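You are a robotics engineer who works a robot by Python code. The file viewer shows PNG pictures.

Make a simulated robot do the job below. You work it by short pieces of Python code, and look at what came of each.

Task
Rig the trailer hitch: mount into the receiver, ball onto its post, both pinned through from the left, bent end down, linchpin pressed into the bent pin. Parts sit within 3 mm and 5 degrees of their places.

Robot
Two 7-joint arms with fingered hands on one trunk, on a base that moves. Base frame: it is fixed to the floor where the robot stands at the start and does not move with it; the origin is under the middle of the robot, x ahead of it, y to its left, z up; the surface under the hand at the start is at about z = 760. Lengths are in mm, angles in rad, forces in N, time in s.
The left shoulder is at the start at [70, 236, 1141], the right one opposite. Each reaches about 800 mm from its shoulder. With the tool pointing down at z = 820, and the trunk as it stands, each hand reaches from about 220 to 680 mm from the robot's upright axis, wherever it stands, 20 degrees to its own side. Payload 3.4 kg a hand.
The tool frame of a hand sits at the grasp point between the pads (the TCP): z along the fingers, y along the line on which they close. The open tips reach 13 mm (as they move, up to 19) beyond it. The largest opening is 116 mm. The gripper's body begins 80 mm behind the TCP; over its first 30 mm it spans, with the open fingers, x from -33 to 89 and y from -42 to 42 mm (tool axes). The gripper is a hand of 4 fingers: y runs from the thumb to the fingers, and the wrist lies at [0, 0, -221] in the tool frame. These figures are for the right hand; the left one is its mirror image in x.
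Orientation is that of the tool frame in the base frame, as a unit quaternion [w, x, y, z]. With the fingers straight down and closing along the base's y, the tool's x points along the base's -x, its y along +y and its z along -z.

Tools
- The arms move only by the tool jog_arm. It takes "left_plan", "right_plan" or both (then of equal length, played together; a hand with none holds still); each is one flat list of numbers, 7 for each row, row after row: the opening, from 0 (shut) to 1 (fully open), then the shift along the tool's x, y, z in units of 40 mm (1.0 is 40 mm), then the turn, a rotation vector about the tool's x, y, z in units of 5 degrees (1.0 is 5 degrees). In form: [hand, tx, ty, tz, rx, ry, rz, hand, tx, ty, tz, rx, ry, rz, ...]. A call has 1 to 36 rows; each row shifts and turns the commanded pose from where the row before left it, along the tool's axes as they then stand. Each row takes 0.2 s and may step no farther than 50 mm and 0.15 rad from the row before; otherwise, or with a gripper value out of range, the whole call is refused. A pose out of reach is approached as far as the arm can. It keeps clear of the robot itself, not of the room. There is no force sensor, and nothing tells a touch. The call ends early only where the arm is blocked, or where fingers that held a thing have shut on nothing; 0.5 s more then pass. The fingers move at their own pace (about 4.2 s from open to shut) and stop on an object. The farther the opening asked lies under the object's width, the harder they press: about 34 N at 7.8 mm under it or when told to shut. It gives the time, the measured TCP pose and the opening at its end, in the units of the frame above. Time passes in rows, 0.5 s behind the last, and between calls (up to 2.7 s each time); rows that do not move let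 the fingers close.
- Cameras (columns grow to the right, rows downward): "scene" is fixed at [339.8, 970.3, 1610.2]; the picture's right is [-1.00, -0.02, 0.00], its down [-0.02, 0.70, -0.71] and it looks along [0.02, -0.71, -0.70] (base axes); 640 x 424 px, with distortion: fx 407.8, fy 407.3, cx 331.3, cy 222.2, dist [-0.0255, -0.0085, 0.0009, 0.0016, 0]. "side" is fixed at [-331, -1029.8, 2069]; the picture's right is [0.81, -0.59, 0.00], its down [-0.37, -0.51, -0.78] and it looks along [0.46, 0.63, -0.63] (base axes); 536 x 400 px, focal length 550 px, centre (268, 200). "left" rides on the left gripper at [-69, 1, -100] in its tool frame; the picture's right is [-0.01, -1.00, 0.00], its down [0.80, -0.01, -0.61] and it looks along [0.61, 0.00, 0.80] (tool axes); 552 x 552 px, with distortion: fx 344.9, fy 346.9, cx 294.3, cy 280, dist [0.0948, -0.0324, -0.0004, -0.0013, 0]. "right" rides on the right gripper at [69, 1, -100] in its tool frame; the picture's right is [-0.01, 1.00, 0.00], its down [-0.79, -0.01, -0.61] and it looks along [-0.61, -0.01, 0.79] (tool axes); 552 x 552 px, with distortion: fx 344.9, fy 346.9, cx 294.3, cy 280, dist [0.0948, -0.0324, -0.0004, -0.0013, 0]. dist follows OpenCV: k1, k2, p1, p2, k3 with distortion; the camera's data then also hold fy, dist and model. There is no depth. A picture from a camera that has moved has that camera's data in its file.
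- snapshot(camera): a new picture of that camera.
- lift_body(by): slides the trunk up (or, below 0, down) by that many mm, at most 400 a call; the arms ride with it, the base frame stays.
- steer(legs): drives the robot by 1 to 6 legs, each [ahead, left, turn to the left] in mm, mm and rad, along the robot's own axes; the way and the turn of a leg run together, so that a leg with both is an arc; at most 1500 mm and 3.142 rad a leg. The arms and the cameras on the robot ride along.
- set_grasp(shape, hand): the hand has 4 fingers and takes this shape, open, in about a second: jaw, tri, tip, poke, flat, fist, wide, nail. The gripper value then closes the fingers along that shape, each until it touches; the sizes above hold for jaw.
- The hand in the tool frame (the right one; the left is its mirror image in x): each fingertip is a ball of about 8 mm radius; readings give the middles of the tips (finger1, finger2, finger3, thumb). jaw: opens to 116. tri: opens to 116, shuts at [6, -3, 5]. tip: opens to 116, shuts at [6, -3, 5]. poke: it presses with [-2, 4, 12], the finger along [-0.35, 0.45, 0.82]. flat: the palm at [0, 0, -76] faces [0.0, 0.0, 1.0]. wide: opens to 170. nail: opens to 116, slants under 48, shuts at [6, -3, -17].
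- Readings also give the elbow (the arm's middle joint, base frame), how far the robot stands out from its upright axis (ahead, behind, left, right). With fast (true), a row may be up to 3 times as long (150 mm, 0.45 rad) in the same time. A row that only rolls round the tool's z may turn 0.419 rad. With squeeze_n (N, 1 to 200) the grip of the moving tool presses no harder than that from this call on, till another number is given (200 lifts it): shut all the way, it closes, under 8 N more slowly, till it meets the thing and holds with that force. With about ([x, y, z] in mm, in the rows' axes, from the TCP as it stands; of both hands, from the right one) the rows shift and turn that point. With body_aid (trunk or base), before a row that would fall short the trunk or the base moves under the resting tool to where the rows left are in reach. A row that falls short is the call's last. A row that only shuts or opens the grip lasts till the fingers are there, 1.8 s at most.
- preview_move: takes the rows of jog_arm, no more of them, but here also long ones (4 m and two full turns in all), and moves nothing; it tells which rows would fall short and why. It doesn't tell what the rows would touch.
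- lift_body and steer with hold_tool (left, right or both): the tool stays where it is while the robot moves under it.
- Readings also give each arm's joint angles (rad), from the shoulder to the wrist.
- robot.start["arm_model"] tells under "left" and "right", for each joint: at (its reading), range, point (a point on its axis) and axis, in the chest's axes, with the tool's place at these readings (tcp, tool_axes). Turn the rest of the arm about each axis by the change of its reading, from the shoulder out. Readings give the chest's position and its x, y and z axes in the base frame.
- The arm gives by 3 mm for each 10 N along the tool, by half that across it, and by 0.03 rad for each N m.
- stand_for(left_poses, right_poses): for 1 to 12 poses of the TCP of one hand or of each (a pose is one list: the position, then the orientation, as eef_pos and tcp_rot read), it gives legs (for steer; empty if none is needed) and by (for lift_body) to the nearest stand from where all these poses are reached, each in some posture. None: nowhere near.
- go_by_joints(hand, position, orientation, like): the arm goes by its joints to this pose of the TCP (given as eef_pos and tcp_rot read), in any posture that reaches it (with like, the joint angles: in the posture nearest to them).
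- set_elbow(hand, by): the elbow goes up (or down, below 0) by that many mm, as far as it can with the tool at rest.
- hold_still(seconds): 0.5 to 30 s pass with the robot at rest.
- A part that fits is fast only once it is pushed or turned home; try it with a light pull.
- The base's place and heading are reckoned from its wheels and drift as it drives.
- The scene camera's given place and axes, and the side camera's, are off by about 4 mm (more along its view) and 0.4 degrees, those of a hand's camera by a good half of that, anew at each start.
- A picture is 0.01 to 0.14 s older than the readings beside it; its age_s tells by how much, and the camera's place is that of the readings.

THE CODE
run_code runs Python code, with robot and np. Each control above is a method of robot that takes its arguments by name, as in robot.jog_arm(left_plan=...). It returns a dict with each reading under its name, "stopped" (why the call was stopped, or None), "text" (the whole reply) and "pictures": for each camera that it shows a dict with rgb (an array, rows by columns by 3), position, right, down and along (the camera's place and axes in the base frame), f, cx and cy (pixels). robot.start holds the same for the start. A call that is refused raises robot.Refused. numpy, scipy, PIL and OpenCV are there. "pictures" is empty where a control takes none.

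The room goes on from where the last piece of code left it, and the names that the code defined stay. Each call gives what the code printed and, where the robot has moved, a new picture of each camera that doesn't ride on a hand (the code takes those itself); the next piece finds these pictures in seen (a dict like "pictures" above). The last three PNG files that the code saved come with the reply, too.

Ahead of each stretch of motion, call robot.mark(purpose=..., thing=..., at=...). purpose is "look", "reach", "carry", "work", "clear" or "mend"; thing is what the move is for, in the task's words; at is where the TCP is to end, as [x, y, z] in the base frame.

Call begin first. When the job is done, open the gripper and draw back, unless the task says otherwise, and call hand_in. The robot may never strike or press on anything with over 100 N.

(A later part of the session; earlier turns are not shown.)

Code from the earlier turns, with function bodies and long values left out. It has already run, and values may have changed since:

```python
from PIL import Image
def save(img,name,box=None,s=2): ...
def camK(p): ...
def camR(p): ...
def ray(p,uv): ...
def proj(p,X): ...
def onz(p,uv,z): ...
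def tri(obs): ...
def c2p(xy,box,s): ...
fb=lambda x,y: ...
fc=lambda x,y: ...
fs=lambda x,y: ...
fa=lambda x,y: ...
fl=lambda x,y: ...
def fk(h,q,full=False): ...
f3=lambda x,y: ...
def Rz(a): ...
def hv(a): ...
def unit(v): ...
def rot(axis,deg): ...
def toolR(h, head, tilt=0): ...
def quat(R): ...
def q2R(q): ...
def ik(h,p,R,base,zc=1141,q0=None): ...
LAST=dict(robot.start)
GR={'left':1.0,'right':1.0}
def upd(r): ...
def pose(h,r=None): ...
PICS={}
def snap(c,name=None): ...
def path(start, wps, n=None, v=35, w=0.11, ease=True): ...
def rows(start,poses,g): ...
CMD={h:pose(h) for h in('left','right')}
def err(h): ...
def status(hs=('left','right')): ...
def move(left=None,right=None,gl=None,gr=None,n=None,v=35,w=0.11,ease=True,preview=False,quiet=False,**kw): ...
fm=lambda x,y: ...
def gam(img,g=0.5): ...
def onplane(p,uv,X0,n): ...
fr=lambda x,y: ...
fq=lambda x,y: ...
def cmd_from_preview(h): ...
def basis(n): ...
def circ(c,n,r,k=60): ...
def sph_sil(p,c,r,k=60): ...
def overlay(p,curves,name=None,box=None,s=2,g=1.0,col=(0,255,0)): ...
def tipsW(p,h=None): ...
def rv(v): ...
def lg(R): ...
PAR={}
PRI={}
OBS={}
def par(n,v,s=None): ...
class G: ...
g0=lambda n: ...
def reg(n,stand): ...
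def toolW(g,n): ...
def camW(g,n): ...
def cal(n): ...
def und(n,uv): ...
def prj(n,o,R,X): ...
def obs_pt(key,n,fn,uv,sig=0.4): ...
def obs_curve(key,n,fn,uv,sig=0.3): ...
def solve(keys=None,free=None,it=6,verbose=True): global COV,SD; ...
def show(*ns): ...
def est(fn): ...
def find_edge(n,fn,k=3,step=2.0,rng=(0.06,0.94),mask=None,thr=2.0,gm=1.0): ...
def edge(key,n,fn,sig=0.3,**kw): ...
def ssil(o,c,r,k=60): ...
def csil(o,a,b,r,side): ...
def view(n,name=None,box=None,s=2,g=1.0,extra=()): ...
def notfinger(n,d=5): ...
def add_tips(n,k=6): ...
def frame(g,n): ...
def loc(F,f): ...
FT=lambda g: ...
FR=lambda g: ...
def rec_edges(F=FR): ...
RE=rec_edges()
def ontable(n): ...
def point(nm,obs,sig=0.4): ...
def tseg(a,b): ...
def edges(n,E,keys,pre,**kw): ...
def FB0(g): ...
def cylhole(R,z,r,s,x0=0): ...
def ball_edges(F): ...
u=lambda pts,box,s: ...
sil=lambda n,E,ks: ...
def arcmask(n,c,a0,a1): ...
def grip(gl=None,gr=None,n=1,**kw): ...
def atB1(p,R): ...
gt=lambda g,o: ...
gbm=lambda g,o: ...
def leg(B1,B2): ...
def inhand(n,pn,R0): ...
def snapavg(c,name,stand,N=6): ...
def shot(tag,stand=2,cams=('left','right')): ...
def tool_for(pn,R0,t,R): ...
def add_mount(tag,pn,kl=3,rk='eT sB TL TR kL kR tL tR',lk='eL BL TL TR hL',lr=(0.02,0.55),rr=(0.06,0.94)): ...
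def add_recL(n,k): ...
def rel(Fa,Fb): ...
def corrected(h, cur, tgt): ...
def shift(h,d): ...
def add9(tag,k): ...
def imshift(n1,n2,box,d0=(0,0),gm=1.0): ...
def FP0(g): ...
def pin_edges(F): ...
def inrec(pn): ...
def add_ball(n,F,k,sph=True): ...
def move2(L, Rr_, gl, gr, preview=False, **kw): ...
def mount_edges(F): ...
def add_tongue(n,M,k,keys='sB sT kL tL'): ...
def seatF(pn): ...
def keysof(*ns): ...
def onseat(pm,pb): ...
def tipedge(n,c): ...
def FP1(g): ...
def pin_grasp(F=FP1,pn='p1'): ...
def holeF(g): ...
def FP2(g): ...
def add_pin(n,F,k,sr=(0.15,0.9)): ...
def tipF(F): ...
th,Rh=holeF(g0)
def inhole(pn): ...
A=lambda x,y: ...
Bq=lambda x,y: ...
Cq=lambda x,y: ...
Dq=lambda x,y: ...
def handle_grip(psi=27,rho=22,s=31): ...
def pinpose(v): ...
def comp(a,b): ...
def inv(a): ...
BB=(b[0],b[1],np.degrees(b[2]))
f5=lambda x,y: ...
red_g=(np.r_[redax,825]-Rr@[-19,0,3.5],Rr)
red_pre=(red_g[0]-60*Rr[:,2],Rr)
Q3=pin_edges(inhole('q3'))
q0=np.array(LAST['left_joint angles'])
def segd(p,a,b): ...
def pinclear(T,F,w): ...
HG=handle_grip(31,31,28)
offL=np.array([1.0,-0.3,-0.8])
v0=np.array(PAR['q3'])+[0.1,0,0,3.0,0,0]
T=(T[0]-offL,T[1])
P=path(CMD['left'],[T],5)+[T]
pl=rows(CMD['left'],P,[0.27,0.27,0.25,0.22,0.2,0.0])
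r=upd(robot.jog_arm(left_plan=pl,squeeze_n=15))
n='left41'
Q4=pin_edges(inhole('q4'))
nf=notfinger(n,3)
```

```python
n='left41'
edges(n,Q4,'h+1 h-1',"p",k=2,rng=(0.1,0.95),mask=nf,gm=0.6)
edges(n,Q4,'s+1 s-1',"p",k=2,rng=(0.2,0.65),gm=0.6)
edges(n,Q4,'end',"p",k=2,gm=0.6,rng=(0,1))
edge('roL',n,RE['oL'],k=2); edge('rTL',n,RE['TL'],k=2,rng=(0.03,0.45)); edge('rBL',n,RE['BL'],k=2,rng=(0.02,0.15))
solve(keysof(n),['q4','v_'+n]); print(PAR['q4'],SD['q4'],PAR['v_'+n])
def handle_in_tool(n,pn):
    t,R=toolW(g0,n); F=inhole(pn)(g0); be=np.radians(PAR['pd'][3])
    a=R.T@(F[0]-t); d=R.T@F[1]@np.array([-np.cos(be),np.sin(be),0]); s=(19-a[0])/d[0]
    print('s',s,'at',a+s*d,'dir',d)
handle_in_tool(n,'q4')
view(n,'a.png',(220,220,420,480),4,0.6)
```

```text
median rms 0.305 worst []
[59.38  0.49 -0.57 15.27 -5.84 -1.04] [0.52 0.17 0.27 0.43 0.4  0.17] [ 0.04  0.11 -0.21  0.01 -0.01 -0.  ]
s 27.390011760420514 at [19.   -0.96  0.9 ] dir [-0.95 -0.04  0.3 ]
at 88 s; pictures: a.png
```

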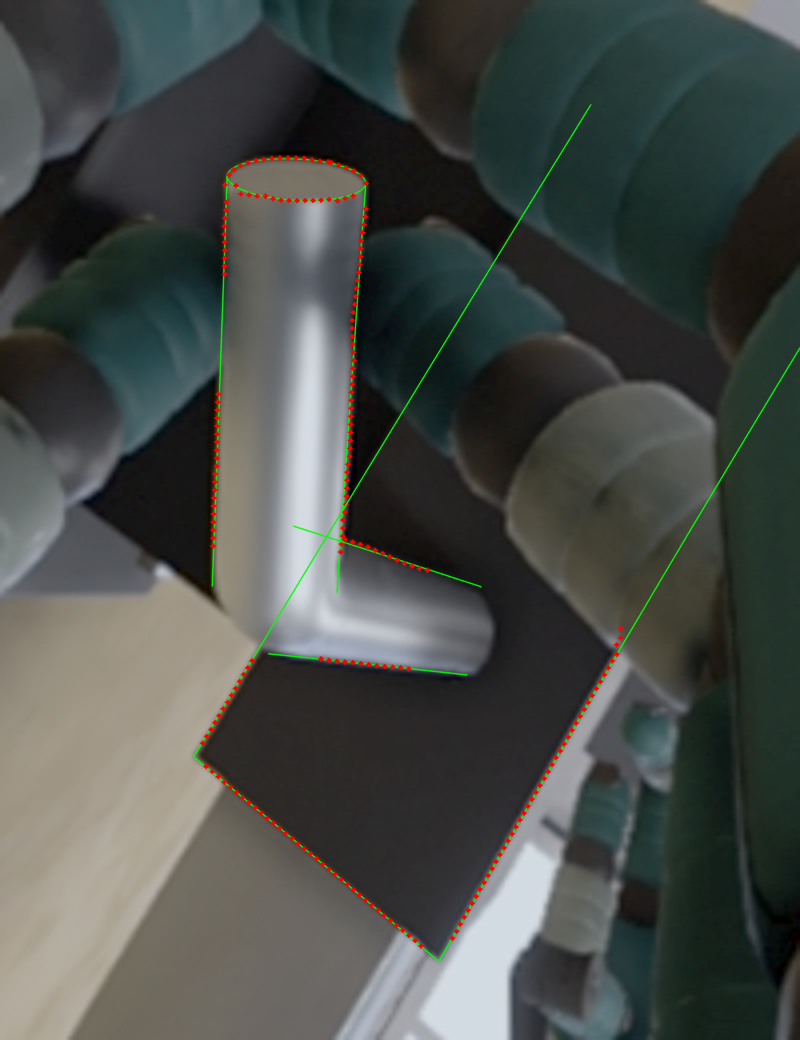

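```python
n='left41'
edges(n,Q4,'h+1 h-1',"p",k=2,rng=(0.1,0.95),mask=nf)
edges(n,Q4,'s+1 s-1',"p",k=2,rng=(0.2,0.65)); edges(n,Q4,'end',"p",k=2,rng=(0,1))
solve(keysof(n),['q4','v_'+n]); print(PAR['q4'],SD['q4']); handle_in_tool(n,'q4')
cur=pinpose(PAR['q4'])
HGc=comp(inv(cur),CMD['left'])   # commanded tool in the pin's frame
W=[comp(pinpose(v),HGc) for v in [[56.5,0.1,-0.3,22,-1.0,0],[48,0,-0.2,29,0,0],[32,0,-0.2,42,0,0],[18,0,-0.2,58,0,0]]]
move(left=W,n=13,preview=True)
robot.mark(purpose='work',thing='bent pin',at=W[-1][0].tolist())
r=move(left=W,n=13); print(LAST['left_fingertips'])
shot('42')
par('q5',[18,0,-0.2,58,0,0],[10,0.3,0.3,10,0.7,0.7]); Q5=pin_edges(inhole('q5'))
ln=lambda cs:[np.linspace(*c,10) if len(c)==2 else c for c in cs]
overlay(cal('left42'),ln(sil('left42',Q5,'s+1 s-1 h+1 h-1 end')+sil('left42',RE,'oL TL BL hL')),'a.png',None,2,0.7)
overlay(cal('right42'),ln(sil('right42',Q5,'s+1 s-1 tip')+sil('right42',RE,'oR TR BR hR')),'b.png',None,2,0.7)
```

```text
median rms 0.22499999999999998 worst []
[58.19  0.37 -0.66 15.26 -6.33 -1.19] [0.52 0.17 0.27 0.42 0.41 0.17]
s 28.407577564558572 at [19.   -1.    2.42] dir [-0.95 -0.04  0.3 ]
13 rows: every row is in reach
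left fingertips at the last pose, as now bent (base frame): [[740.0, -38.0, 794.0], [725.0, -69.0, 811.0], [748.0, -75.0, 816.0], [752.0, -41.0, 797.0]]
left pos [741.4 -53.7 809.4] err [0.47 0.11 0.59] rot err [-0.06  0.2  -0.3 ] w 1.0 q [ 1.26  0.48 -1.56  1.38 -1.51  0.93  0.55] elbow [ 545.8  296.4 1062.1]
t 92.2 stopped None chest [213.4, -22.5, 1141.1]
[[-19.3, 7.9, 4.1], [19.2, 10.8, 5.0], [19.5, -12.2, 5.1], [-19.3, -5.6, 4.2]]
at 92 s; pictures: scene, side, a.png, b.png
```

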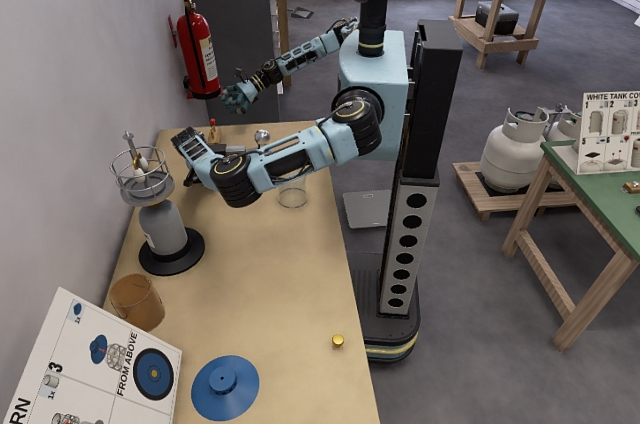

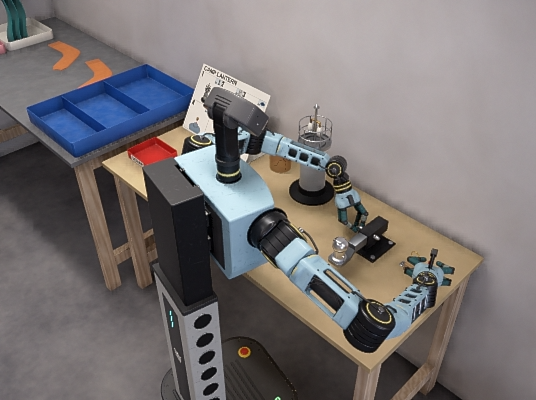

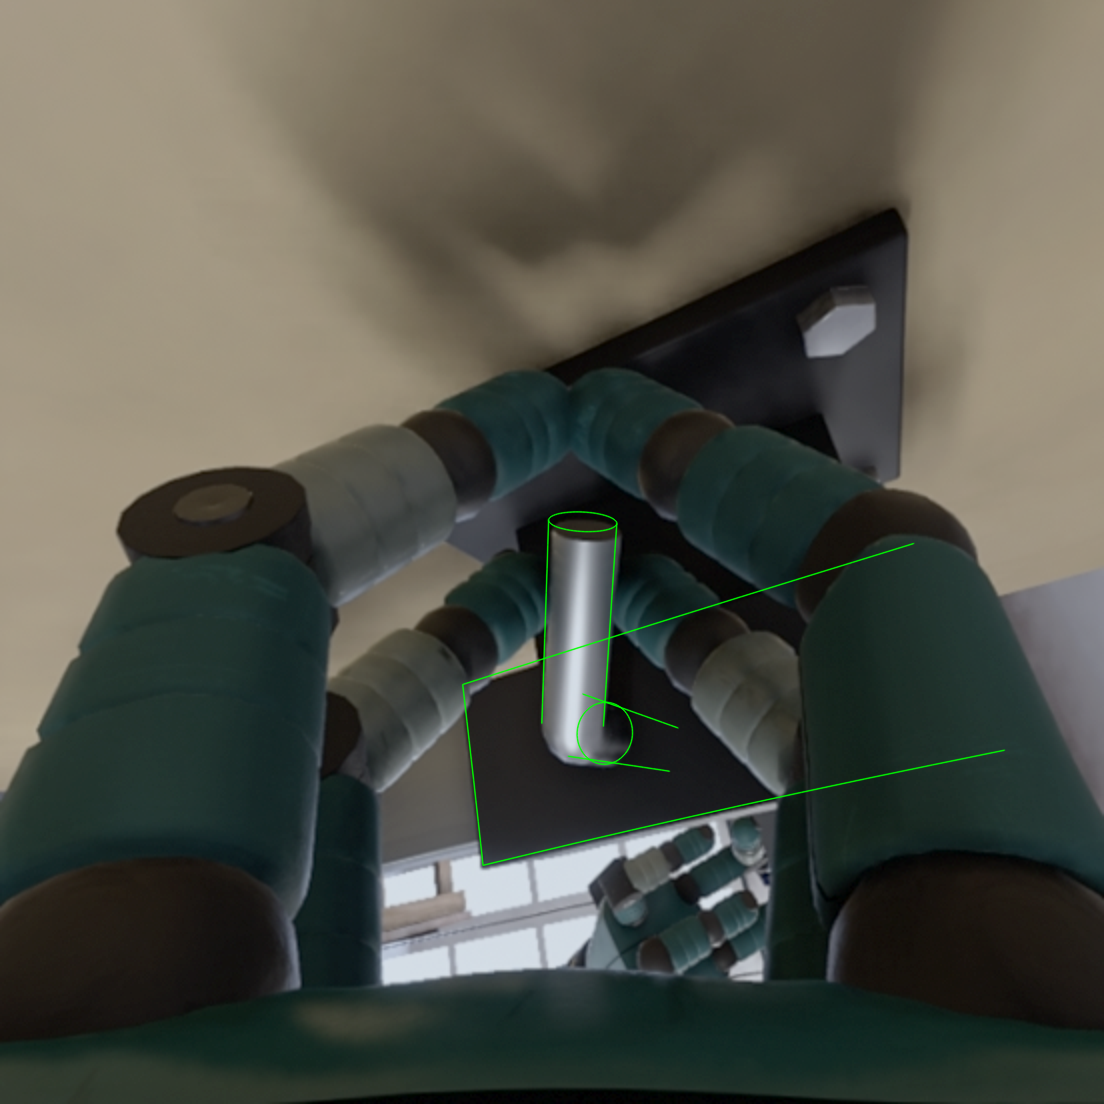

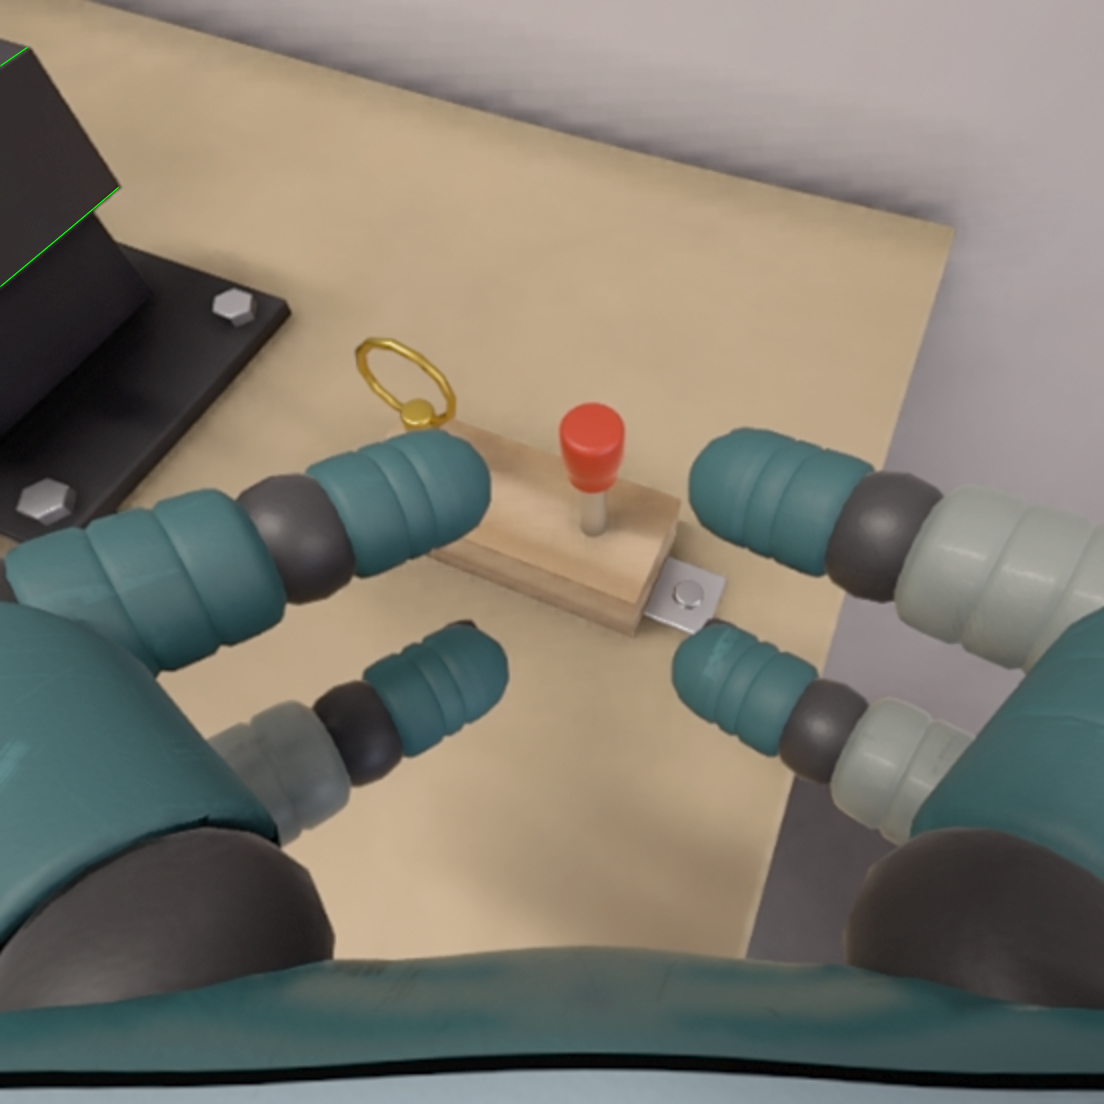

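```python
def fitpin(n,pn,E,rec=(('oL',(0.06,0.94)),('TL',(0.03,0.5))),bolt=None,it=2):
    nf=notfinger(n,3)
    for k,rg in rec: edge('r'+k,n,RE[k],k=3,rng=rg,mask=nf)
    if bolt is not None: obs_pt('bFL',n,lambda g:g('bFL'),bolt)
    for kk in ([6,2] if it==2 else [2]):
        edges(n,E,'h+1 h-1',"p",k=min(kk,3),rng=(0.1,0.95),mask=nf)
        edges(n,E,'end',"p",k=kk,rng=(0,1),thr=3)
        solve(keysof(n),[pn,'v_'+n],verbose=kk==2)
    print(PAR[pn],SD[pn],PAR['v_'+n]); handle_in_tool(n,pn)
PAR['q5'][0]=20.5
fitpin('left42','q5',Q5)
view('left42','a.png',(220,220,420,480),4,0.6)
```

```text
median rms 0.84 worst [(('left42', 'ph-1'), 1.34), (('left42', 'ph+1'), 0.92), (('left42', 'roL'), 0.84), (('left42', 'pend'), 0.8)]
[21.03  0.76 -0.2  62.01 -0.09 -1.57] [0.6  0.24 0.27 0.58 0.5  0.57] [ 0.27 -0.49 -0.74  0.03 -0.    0.03]
s 24.605906771941957 at [19.    1.19  0.91] dir [-0.94 -0.01  0.33]
at 92 s; pictures: a.png
```

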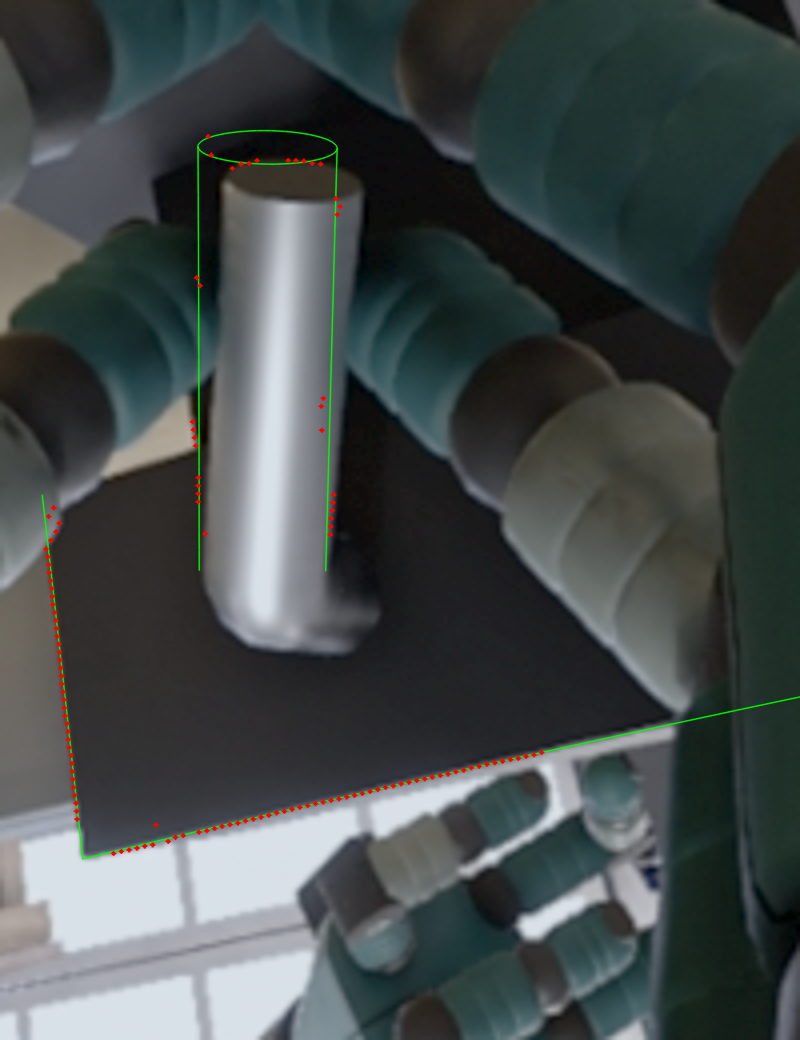

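```python
def fitpin(n,pn,E,endc,rec=(('oL',(0.06,0.8)),('TL',(0.03,0.5))),bolt=None):
    nf=notfinger(n,3)
    for k in keysof(n): OBS.pop(k)
    for k,rg in rec: edge('r'+k,n,RE[k],k=3,rng=rg,mask=nf)
    if bolt is not None: obs_pt('bFL',n,lambda g:g('bFL'),bolt,0.7)
    obs_pt('endc',n,lambda g:E['end'](g,None)[:-1].mean(0),endc,0.3)
    solve(keysof(n),[pn,'v_'+n],verbose=False)
    edges(n,E,'h+1 h-1',"p",k=1.5,rng=(0.1,0.95),mask=nf,gm=0.7)
    edges(n,E,'end',"p",k=1.5,rng=(0,1),gm=0.7)
    solve(keysof(n),[pn,'v_'+n])
    print(PAR[pn],SD[pn],PAR['v_'+n]); handle_in_tool(n,pn)
PAR['q5'][:]=[19,0,-0.2,58,0,0]; PAR['v_left42'][:]=0
fitpin('left42','q5',Q5,u([(293,179)],(220,220,420,480),4)[0])
view('left42','a.png',(220,120,470,480),3,0.6,extra=[PAR['bFL'][None]]+ln(sil('left42',RE,'hL')+sil('left42',Q5,'s+1 s-1')))
```

```text
median rms 0.235 worst [(('left42', 'roL'), 0.92)]
[17.25 -0.03  0.01 56.32  0.39  0.07] [0.55 0.22 0.26 0.57 0.47 0.58] [ 0.49 -0.17 -0.75  0.02 -0.    0.02]
s 28.398521313554216 at [19.   -0.48  2.55] dir [-0.96 -0.06  0.28]
at 92 s; pictures: a.png
```

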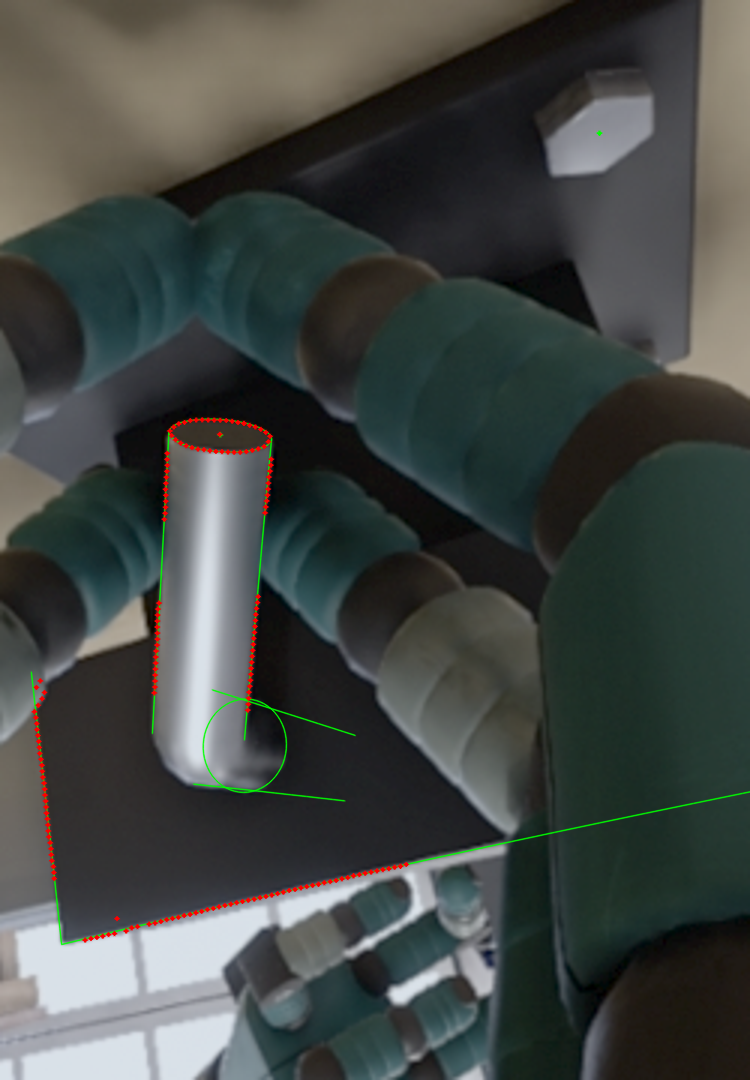

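```python
cur=pinpose([17.7,0,-0.1,56.3,0,0]); HGc=comp(inv(cur),CMD['left'])
W=[comp(pinpose(v),HGc) for v in [[13,0,-0.1,68,0,0],[9,0,-0.1,80,0,0],[5.5,0,-0.1,89,0,0],[3.2,0,-0.1,90.3,0,0]]]
q=np.array(LAST['left_joint angles'])
for w in W:
    r=ik('left',*w,BB,1141,q); q=r[1]; wr=w[0]-221*w[1][:,2]
    print(w[0],r,'wrist',wr.round(),'lantern',round(segd(np.array([785,232.]),r[3][:2],wr[:2])),'cam',(w[0]+w[1]@[-69,0,-100]).round())
move(left=W,n=9,preview=True)
```

```text
[736.14 -59.25 805.4 ] (0.0, array([ 1.18,  0.37, -1.44,  1.17, -1.37,  1.11,  0.45]), 0.78, array([ 550.,  269., 1045.])) wrist [765.  60. 990.] lantern 138 cam [764.  50. 851.]
[730.52 -64.12 803.14] (0.0, array([ 1.2 ,  0.24, -1.46,  0.89, -1.16,  1.26,  0.33]), 0.65, array([ 556.,  234., 1046.])) wrist [796.  60. 974.] lantern 133 cam [766.  46. 838.]
[726.14 -68.29 802.32] (0.0, array([ 1.21,  0.09, -1.48,  0.56, -1.02,  1.42,  0.23]), 0.49, array([ 556.,  190., 1046.])) wrist [817.  60. 958.] lantern 140 cam [767.  43. 829.]
[725.76 -70.67 802.27] (0.0, array([ 1.21,  0.04, -1.47,  0.47, -1.01,  1.46,  0.21]), 0.44, array([ 555.,  177., 1047.])) wrist [820.  58. 955.] lantern 145 cam [767.  41. 828.]
9 rows: every row is in reach
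left fingertips at the last pose, as now bent (base frame): [[716.0, -56.0, 790.0], [714.0, -85.0, 814.0], [736.0, -91.0, 806.0], [728.0, -59.0, 785.0]]
at 92 s; pictures: scene, side
```

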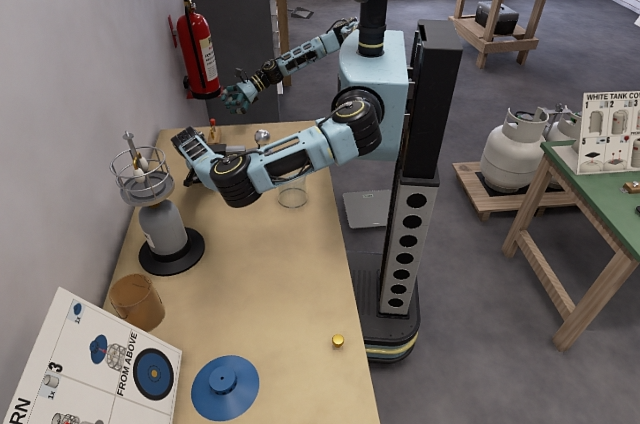

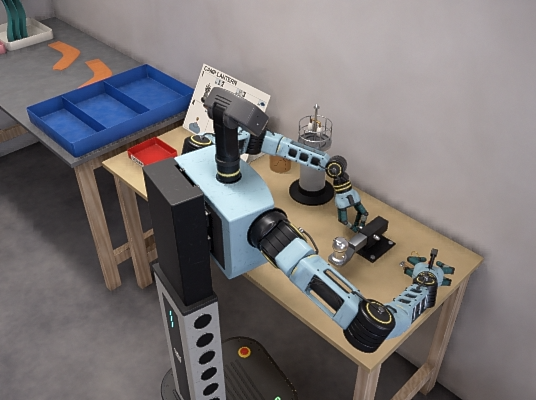

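```python
W=[comp(pinpose(v),HGc) for v in [[13,0,-0.1,68,0,0],[9,0,-0.1,80,0,0],[5.5,0,-0.1,88,0,0],[2.4,0,-0.1,90.3,0,0]]]
robot.mark(purpose='work',thing='bent pin',at=W[-1][0].tolist())
r=move(left=W,n=9); print(LAST['left_fingertips'])
shot('43')
par('q6',[3.2,0,-0.1,90,0,0],[10,0.3,0.3,10,0.7,0.7]); Q6=pin_edges(inhole('q6'))
overlay(cal('left43'),ln(sil('left43',Q6,'h+1 h-1 end')+sil('left43',RE,'oL TL BL hL'))+[PAR['bFL'][None]],'a.png',None,2,0.7)
```

```text
left pos [726.5 -71.1 803.6] err [0.62 0.36 1.33] rot err [ 0.13 -0.07 -0.36] w 1.0 q [ 1.2   0.03 -1.41  0.46 -1.07  1.48  0.2 ] elbow [ 548.6  173.8 1045.8]
t 95.2 stopped None chest [213.6, -22.6, 1141.1]
[[-19.3, 7.9, 4.1], [19.2, 10.8, 5.0], [19.5, -12.2, 5.1], [-19.3, -5.6, 4.2]]
at 95 s; pictures: scene, side, a.png
```

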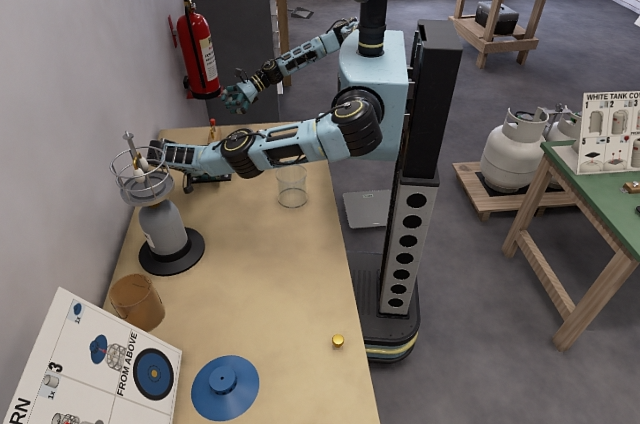

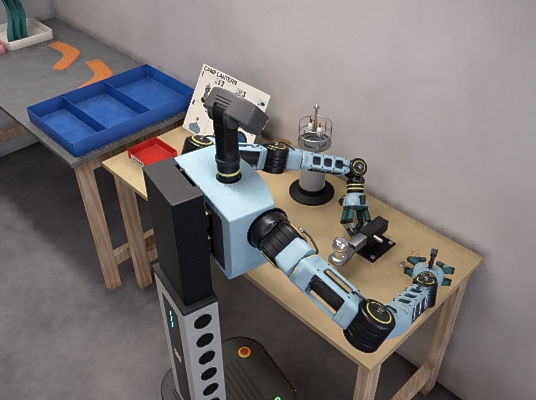

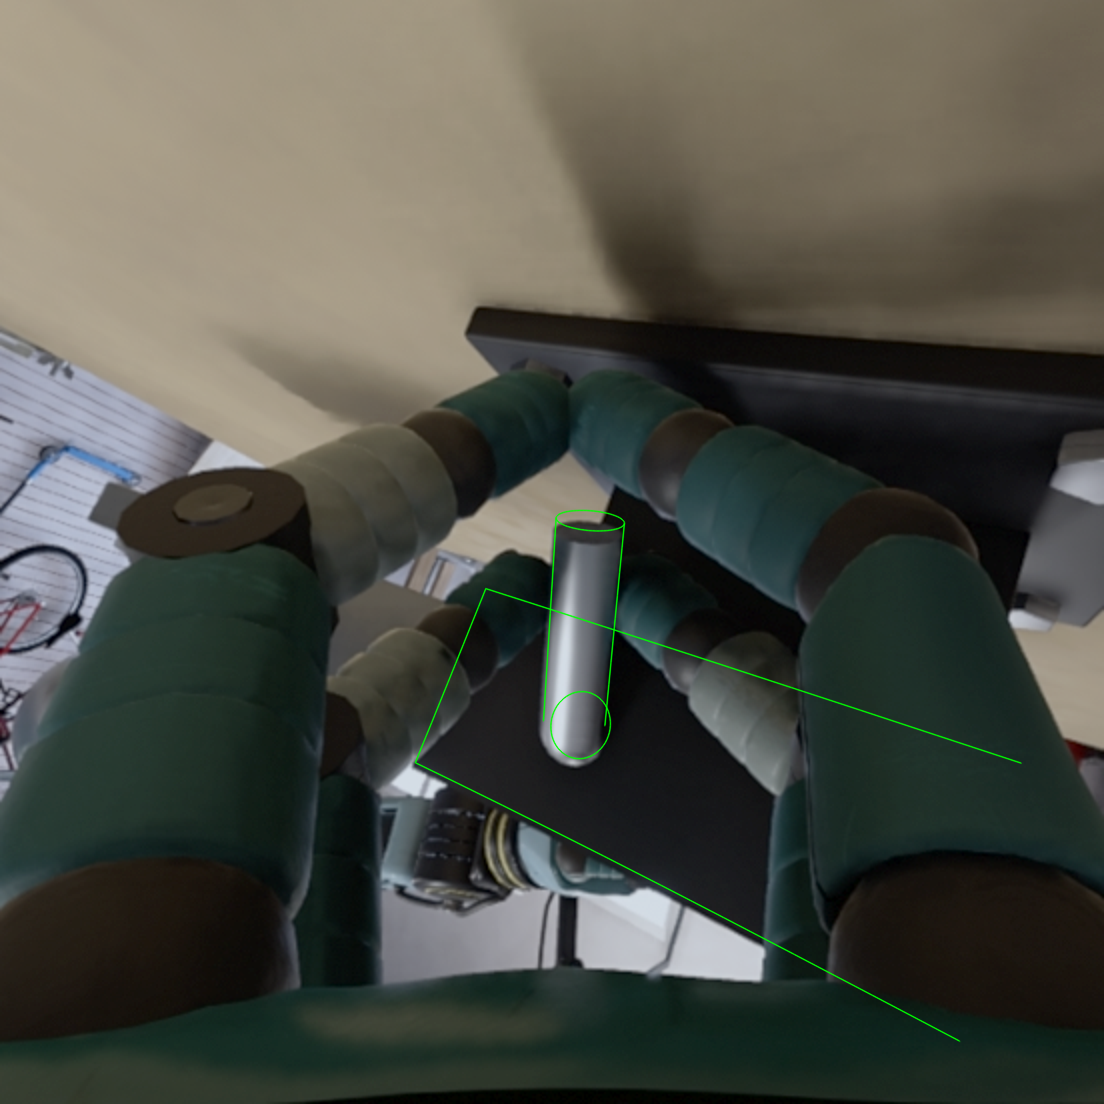

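```python
fitpin('left43','q6',Q6,fl(588,531),rec=(('oL',(0.02,0.2)),('TL',(0.03,0.62))))
view('left43','a.png',(190,220,420,480),4,0.6,extra=ln(sil('left43',RE,'hL')))
shot('43',2,('side',))
uv=proj(cal('side43'),holeF(g0)[0][None])[0]; bx=(int(uv[0])-25,int(uv[1])-25,int(uv[0])+35,int(uv[1])+35)
a=overlay(cal('side43'),[],None,bx,9,0.7); b=overlay(cal('side43'),ln(sil('side43',Q6,'s+1 s-1 tip xo')+sil('side43',RE,'oR TR BR hR')),None,bx,9,0.7)
Image.fromarray(np.hstack([a,b])).save('b.png')
```

```text
median rms 0.72 worst [(('left43', 'rTL'), 1.12), (('left43', 'ph+1'), 0.81), (('left43', 'roL'), 0.76), (('left43', 'ph-1'), 0.68), (('left43', 'pend'), 0.64)]
[-4.85 -0.05 -0.14 94.94  0.01  0.  ] [0.5  0.26 0.17 0.6  0.49 0.69] [ 0.76 -0.34  0.05 -0.    0.03  0.02]
s 33.40737759411634 at [19.   -1.61 10.54] dir [-0.95 -0.    0.33]
at 95 s; pictures: a.png, b.png
```

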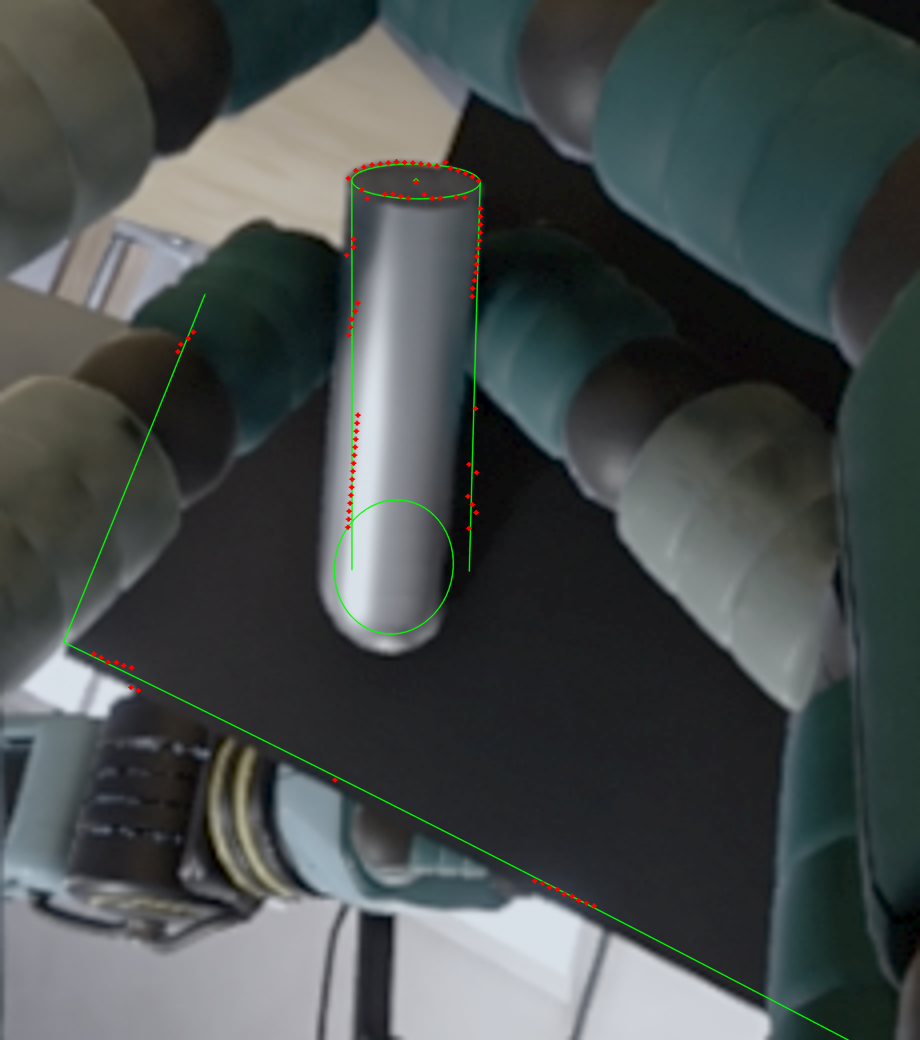

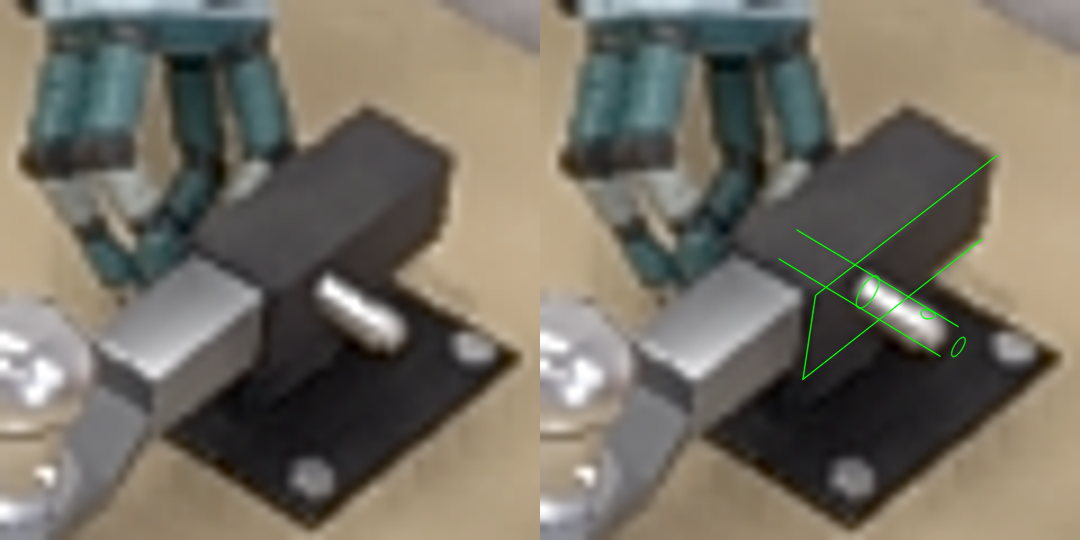

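```python
n='left43'; bx=(190,220,420,480)
print(RE.keys(), PRI['v_'+n], [k for k in PAR if not k.startswith('v_')])
for k in keysof(n): OBS.pop(k)
PAR['q6'][:]=[3,0,-0.1,90,0,0]; PAR['v_'+n][:]=0
obs_curve('rTL',n,RE['TL'],u([(80,661),(130,686),(545,893),(620,932),(755,1003)],bx,4),0.5)
obs_pt('endc',n,lambda g:Q6['end'](g,None)[:-1].mean(0),fl(588,531),0.3)
obs_curve('ph+1',n,Q6['h+1'],u([(345,200),(320,570)],bx,4),0.5); obs_curve('ph-1',n,Q6['h-1'],u([(481,210),(447,560)],bx,4),0.5)
print([ (k,OBS[k]['f'](g0).round(1)) for k in keysof(n)])
```

```text
dict_keys(['oT', 'iT', 'fT', 'oB', 'iB', 'fB', 'oL', 'iL', 'fL', 'oR', 'iR', 'fR', 'TL', 'TR', 'BL', 'BR', 'hL', 'hR']) (array([0., 0., 0., 0., 0., 0.]), array([0.3 , 0.3 , 0.3 , 0.05, 0.05, 0.05])) ['he_left', 'he_right', 'he_scene', 'he_side', 'st_0', 'st_1', 'tipr', 'table', 'tabw', 'rec', 'recd', 'md', 'm0', 'm1', 'bNL', 'bNR', 'bFR', 'bFL', 'knob', 'redtop', 'bd', 'b0', 'glass', 'st_2', 'mh', 'mt', 'mh9', 'dx', 'dz', 'pd', 'p0', 'm2', 'bh', 'me', 'm3', 'bh14', 'm4', 'bh15', 'm5', 'b5', 'p1', 'ph', 'p2', 'ph2', 'ph3', 'q1', 'redbase', 'lintop', 'linbase', 'ringc', 'q2', 'q3', 'q4', 'q5', 'q6']
[(('left43', 'rTL'), array([-3.7, -3.9, -3.7, -3.8, -4.1])), (('left43', 'endc'), array([  4.5, -17.2])), (('left43', 'ph+1'), array([2.8, 3.6])), (('left43', 'ph-1'), array([2.2, 2.3]))]
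at 95 s; pictures: none, as the robot has not moved
```

```python
PRI['v_'+n][1][:]=[0.8,0.8,0.8,0.2,0.2,0.2]
Q6['knee']=lambda g,o:ssil(o,inhole('q6')(g)[0],g('pd')[0])
obs_curve('pk',n,Q6['knee'],u([(330,620),(355,645),(385,655),(415,648),(437,625)],bx,4),0.5)
solve(keysof(n),['q6','v_'+n]); print(PAR['q6'],SD['q6'],PAR['v_'+n])
nf=notfinger(n,3)
edges(n,Q6,'h+1 h-1',"p",k=1.5,rng=(0.1,0.95),mask=nf,gm=0.7); edges(n,Q6,'end',"p",k=1.5,rng=(0,1),gm=0.7); edge('rTL',n,RE['TL'],k=2,rng=(0.03,0.66),thr=8)
solve(keysof(n),['q6','v_'+n]); print(PAR['q6'],SD['q6'],PAR['v_'+n]); handle_in_tool(n,'q6')
view(n,'a.png',(190,140,552,480),3,0.6,extra=ln(sil('left43',RE,'hL oL'))+[PAR[b][None] for b in ('bFL','bNL','bFR')])
a=overlay(cal('left42'),[],None,(250,240,340,400),6,0.6); b=overlay(cal('left43'),[],None,(250,240,340,400),6,0.6); Image.fromarray(np.hstack([a,b])).save('b.png')
```

```text
median rms 0.42 worst []
[ 4.85  0.07  0.69 89.55  0.51 -0.03] [0.94 0.28 0.2  0.74 0.6  0.7 ] [-0.62  0.86 -1.28 -0.03 -0.12  0.  ]
median rms 0.33 worst [(('left43', 'pk'), 0.98)]
[ 4.2   0.02  0.55 89.12  0.46 -0.01] [0.83 0.28 0.18 0.62 0.42 0.7 ] [-0.22  0.66 -1.54 -0.02 -0.01 -0.01]
s 28.067186933688927 at [19.   -0.44  1.4 ] dir [-0.96 -0.07  0.28]
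at 95 s; pictures: a.png, b.png
```

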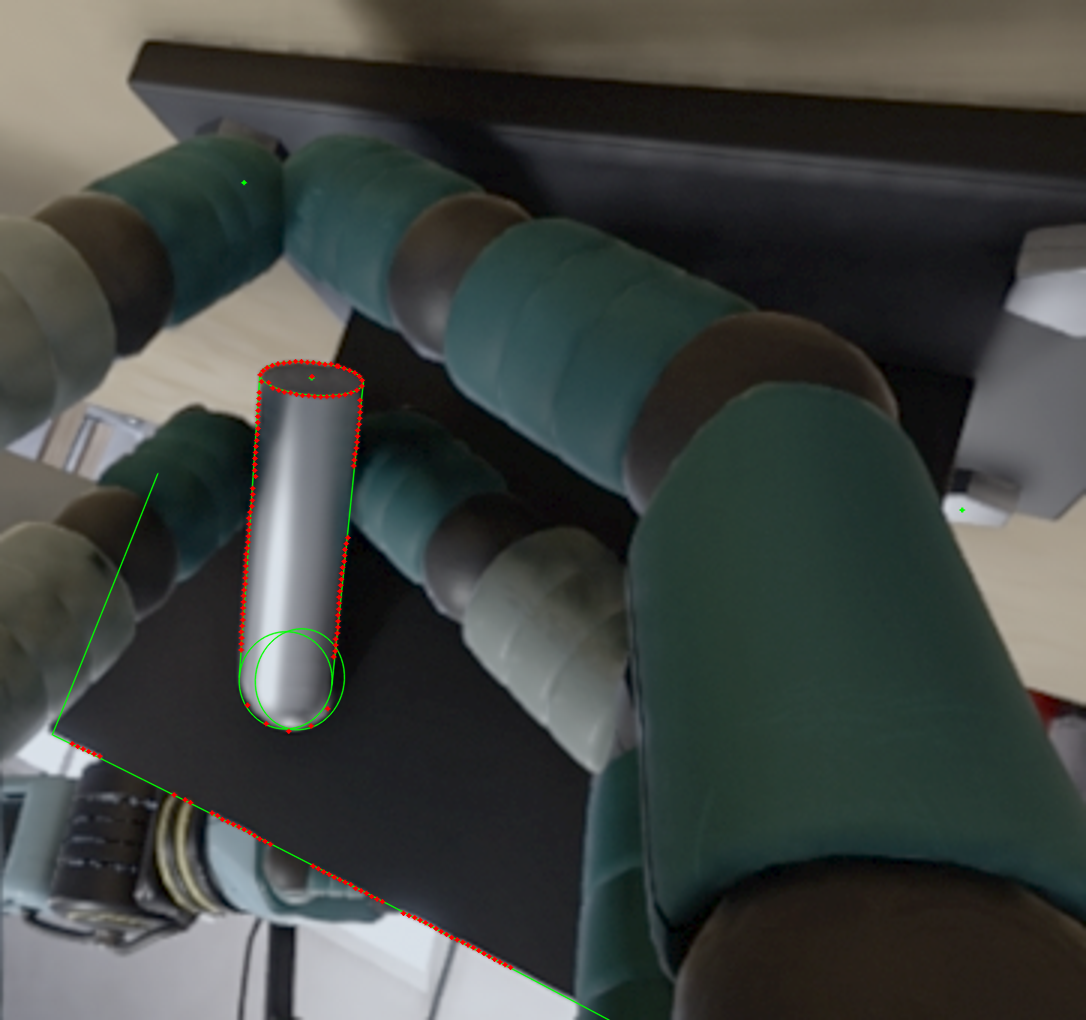

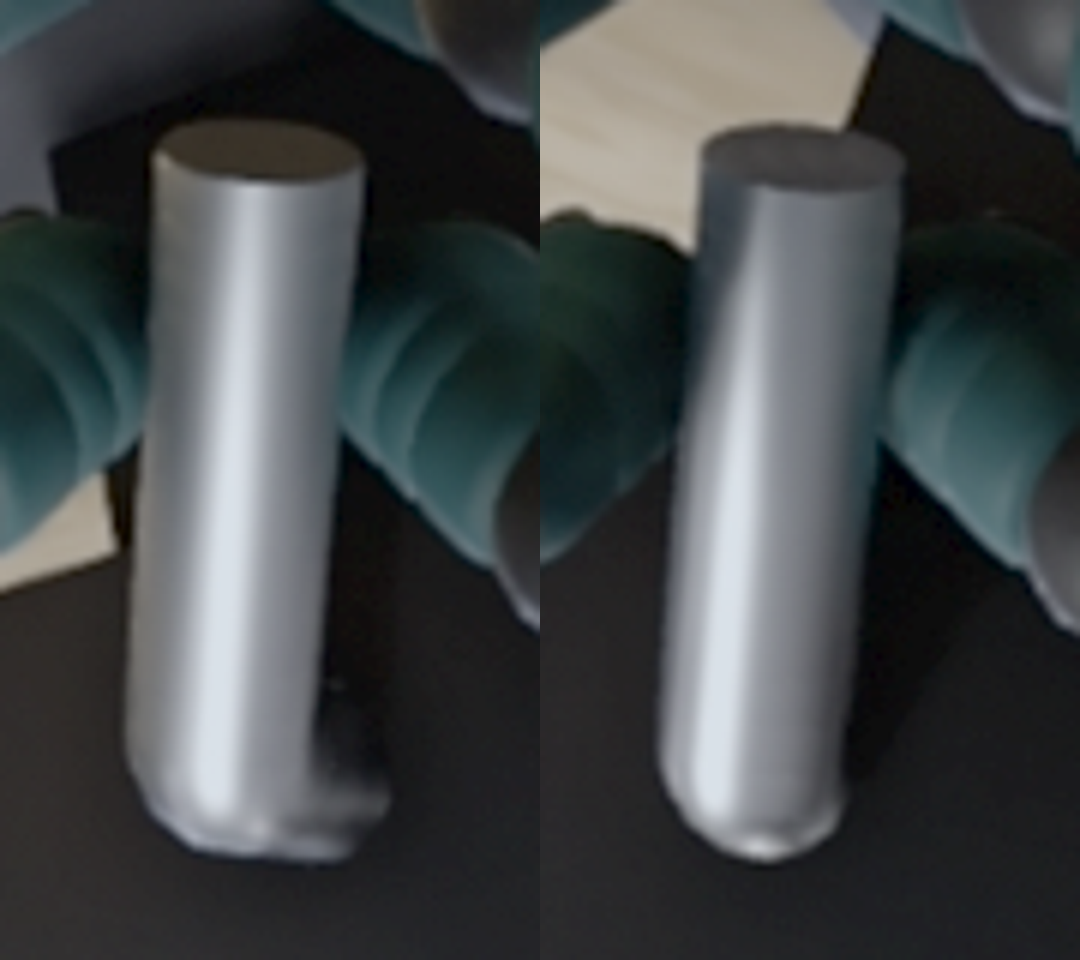

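```python
print([(k,PICS[k].get('w')) for k in PICS if k.startswith('left')][:5], PICS['left43'].keys())
Fp=pinpose([3.3,0,0,90,0,0])
Th=(CMD['left'][0]+Rh[:,0]*1.6,CMD['left'][1])
pp=Th[0]+Th[1]@[19,0,4]
def about(T,p,Rd,d=0): return p+Rd@(T[0]-p)+d,Rd@T[1]
W1=about(Th,pp,rv(Rh[:,0]*14),-Th[1][:,2]*20)
Lwatch=(np.array([720.,-28,848]),toolR('left',250,26))
P=path(Th,[W1,Lwatch],9); q=np.array(LAST['left_joint angles'])
for w in P:
    r=ik('left',*w,BB,1141,q); q=r[1]; wr=w[0]-221*w[1][:,2]
    print(w[0],r,'wrist',wr.round(),'lantern',round(segd(np.array([785,232.]),r[3][:2],wr[:2])),pinclear(w,Fp,26))
def camat(h,T):
    p=dict(cal(h+'43')); t,R=PICS[h+'43']['tool']; D=T[1]@R.T
    p['position']=T[0]+D@(p['position']-t)
    for k in ('right','down','along'): p[k]=D@p[k]
    return p
Bf=onseat('m5','b5')(g0); print(Bf, PAR['bd'])
hole=Bf[0]+Bf[1]@[0,18,14.9]
pts=[np.linspace(hole,hole+Bf[1][:,1]*70,10),np.linspace(Fp[0],Fp[0]+Fp[1]@[-24,36,0],10),np.linspace([737,-165,855],[737,-165,888],5)]
p=camat('left',Lwatch); ks=[k for k in PICS if k.startswith('left')]; print(ks)
p['rgb']=PICS[ks[0]]['rgb']; overlay(p,pts,'a.png',None,1.5)
print(red_g, red_pre)
```

```text
[('left0', None), ('left1', None), ('left2', None), ('left3', None), ('left4', None)] dict_keys(['position', 'right', 'down', 'along', 'f', 'cx', 'cy', 'fy', 'dist', 'model', 'age_s', 'rgb', 'cam', 'rd', 'name', 'stand', 'R', 'tool', 'im1', 'im0.7'])
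[728.55 -72.69 803.21] (0.0, array([ 1.21,  0.05, -1.47,  0.51, -1.02,  1.43,  0.22]), 0.46, array([ 556.,  181., 1048.])) wrist [819.  55. 959.] lantern 145 [ 5.7  7.7 15.4 15.6]
[732.35 -71.06 805.72] (0.0, array([ 1.22,  0.12, -1.47,  0.64, -1.06,  1.37,  0.26]), 0.52, array([ 558.,  199., 1049.])) wrist [814.  56. 967.] lantern 140 [ 3.8  9.8 14.5 18.4]
[735.32 -67.68 809.85] (0.0, array([ 1.22,  0.19, -1.47,  0.79, -1.11,  1.31,  0.3 ]), 0.59, array([ 558.,  219., 1051.])) wrist [806.  57. 978.] lantern 135 [ 4.6 11.5 16.2 21.9]
[736.62 -63.34 814.79] (0.0, array([ 1.22,  0.26, -1.46,  0.92, -1.17,  1.25,  0.35]), 0.66, array([ 558.,  239., 1052.])) wrist [796.  60. 988.] lantern 131 [ 8.3 12.9 20.3 25.7]
[736.37 -58.21 820.47] (0.0, array([ 1.24,  0.31, -1.47,  1.02, -1.22,  1.22,  0.39]), 0.71, array([ 558.,  251., 1057.])) wrist [ 788.   60. 1000.] lantern 130 [14.4 14.4 26.6 29.8]
[733.66 -50.79 827.66] (0.0, array([ 1.27,  0.35, -1.49,  1.11, -1.27,  1.22,  0.42]), 0.75, array([ 558.,  262., 1064.])) wrist [ 780.   59. 1014.] lantern 131 [24.5 17.2 36.9 35.4]
[728.63 -41.31 836.26] (0.0, array([ 1.3 ,  0.4 , -1.5 ,  1.21, -1.31,  1.22,  0.46]), 0.79, array([ 558.,  275., 1073.])) wrist [ 769.   60. 1028.] lantern 132 [37.9 23.8 50.2 43.6]
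[723.16 -32.62 843.94] (0.0, array([ 1.32,  0.44, -1.52,  1.3 , -1.35,  1.22,  0.5 ]), 0.79, array([ 556.,  287., 1080.])) wrist [ 759.   62. 1041.] lantern 133 [50.5 32.4 62.7 52.4]
[720. -28. 848.] (0.0, array([ 1.34,  0.46, -1.53,  1.35, -1.36,  1.22,  0.51]), 0.78, array([ 556.,  292., 1084.])) wrist [ 753.   63. 1047.] lantern 134 [57.3 37.6 69.5 57.6]
(array([ 578.33, -147.53,  830.67]), array([[ 0.99, -0.16,  0.  ],
       [ 0.16,  0.99,  0.01],
       [-0.  , -0.01,  1.  ]])) [23.96  3.86 17.92 54.73 25.21 15.01  4.35  6.81]
['left0', 'left1', 'left2', 'left3', 'left4', 'left5', 'left6', 'left6b', 'left7', 'left8', 'left9', 'left10', 'left11', 'left12', 'left13', 'left14', 'left15', 'left16', 'left17', 'left22', 'left27', 'left29', 'left34', 'left36', 'left37', 'left38', 'left39', 'left40', 'left41', 'left42', 'left43']
(array([ 796.98, -334.99,  843.78]), array([[ 0.34,  0.53,  0.77],
       [ 0.22, -0.85,  0.48],
       [ 0.91,  0.  , -0.41]])) (array([ 750.5 , -364.03,  868.19]), array([[ 0.34,  0.53,  0.77],
       [ 0.22, -0.85,  0.48],
       [ 0.91,  0.  , -0.41]]))
at 95 s; pictures: a.png
```

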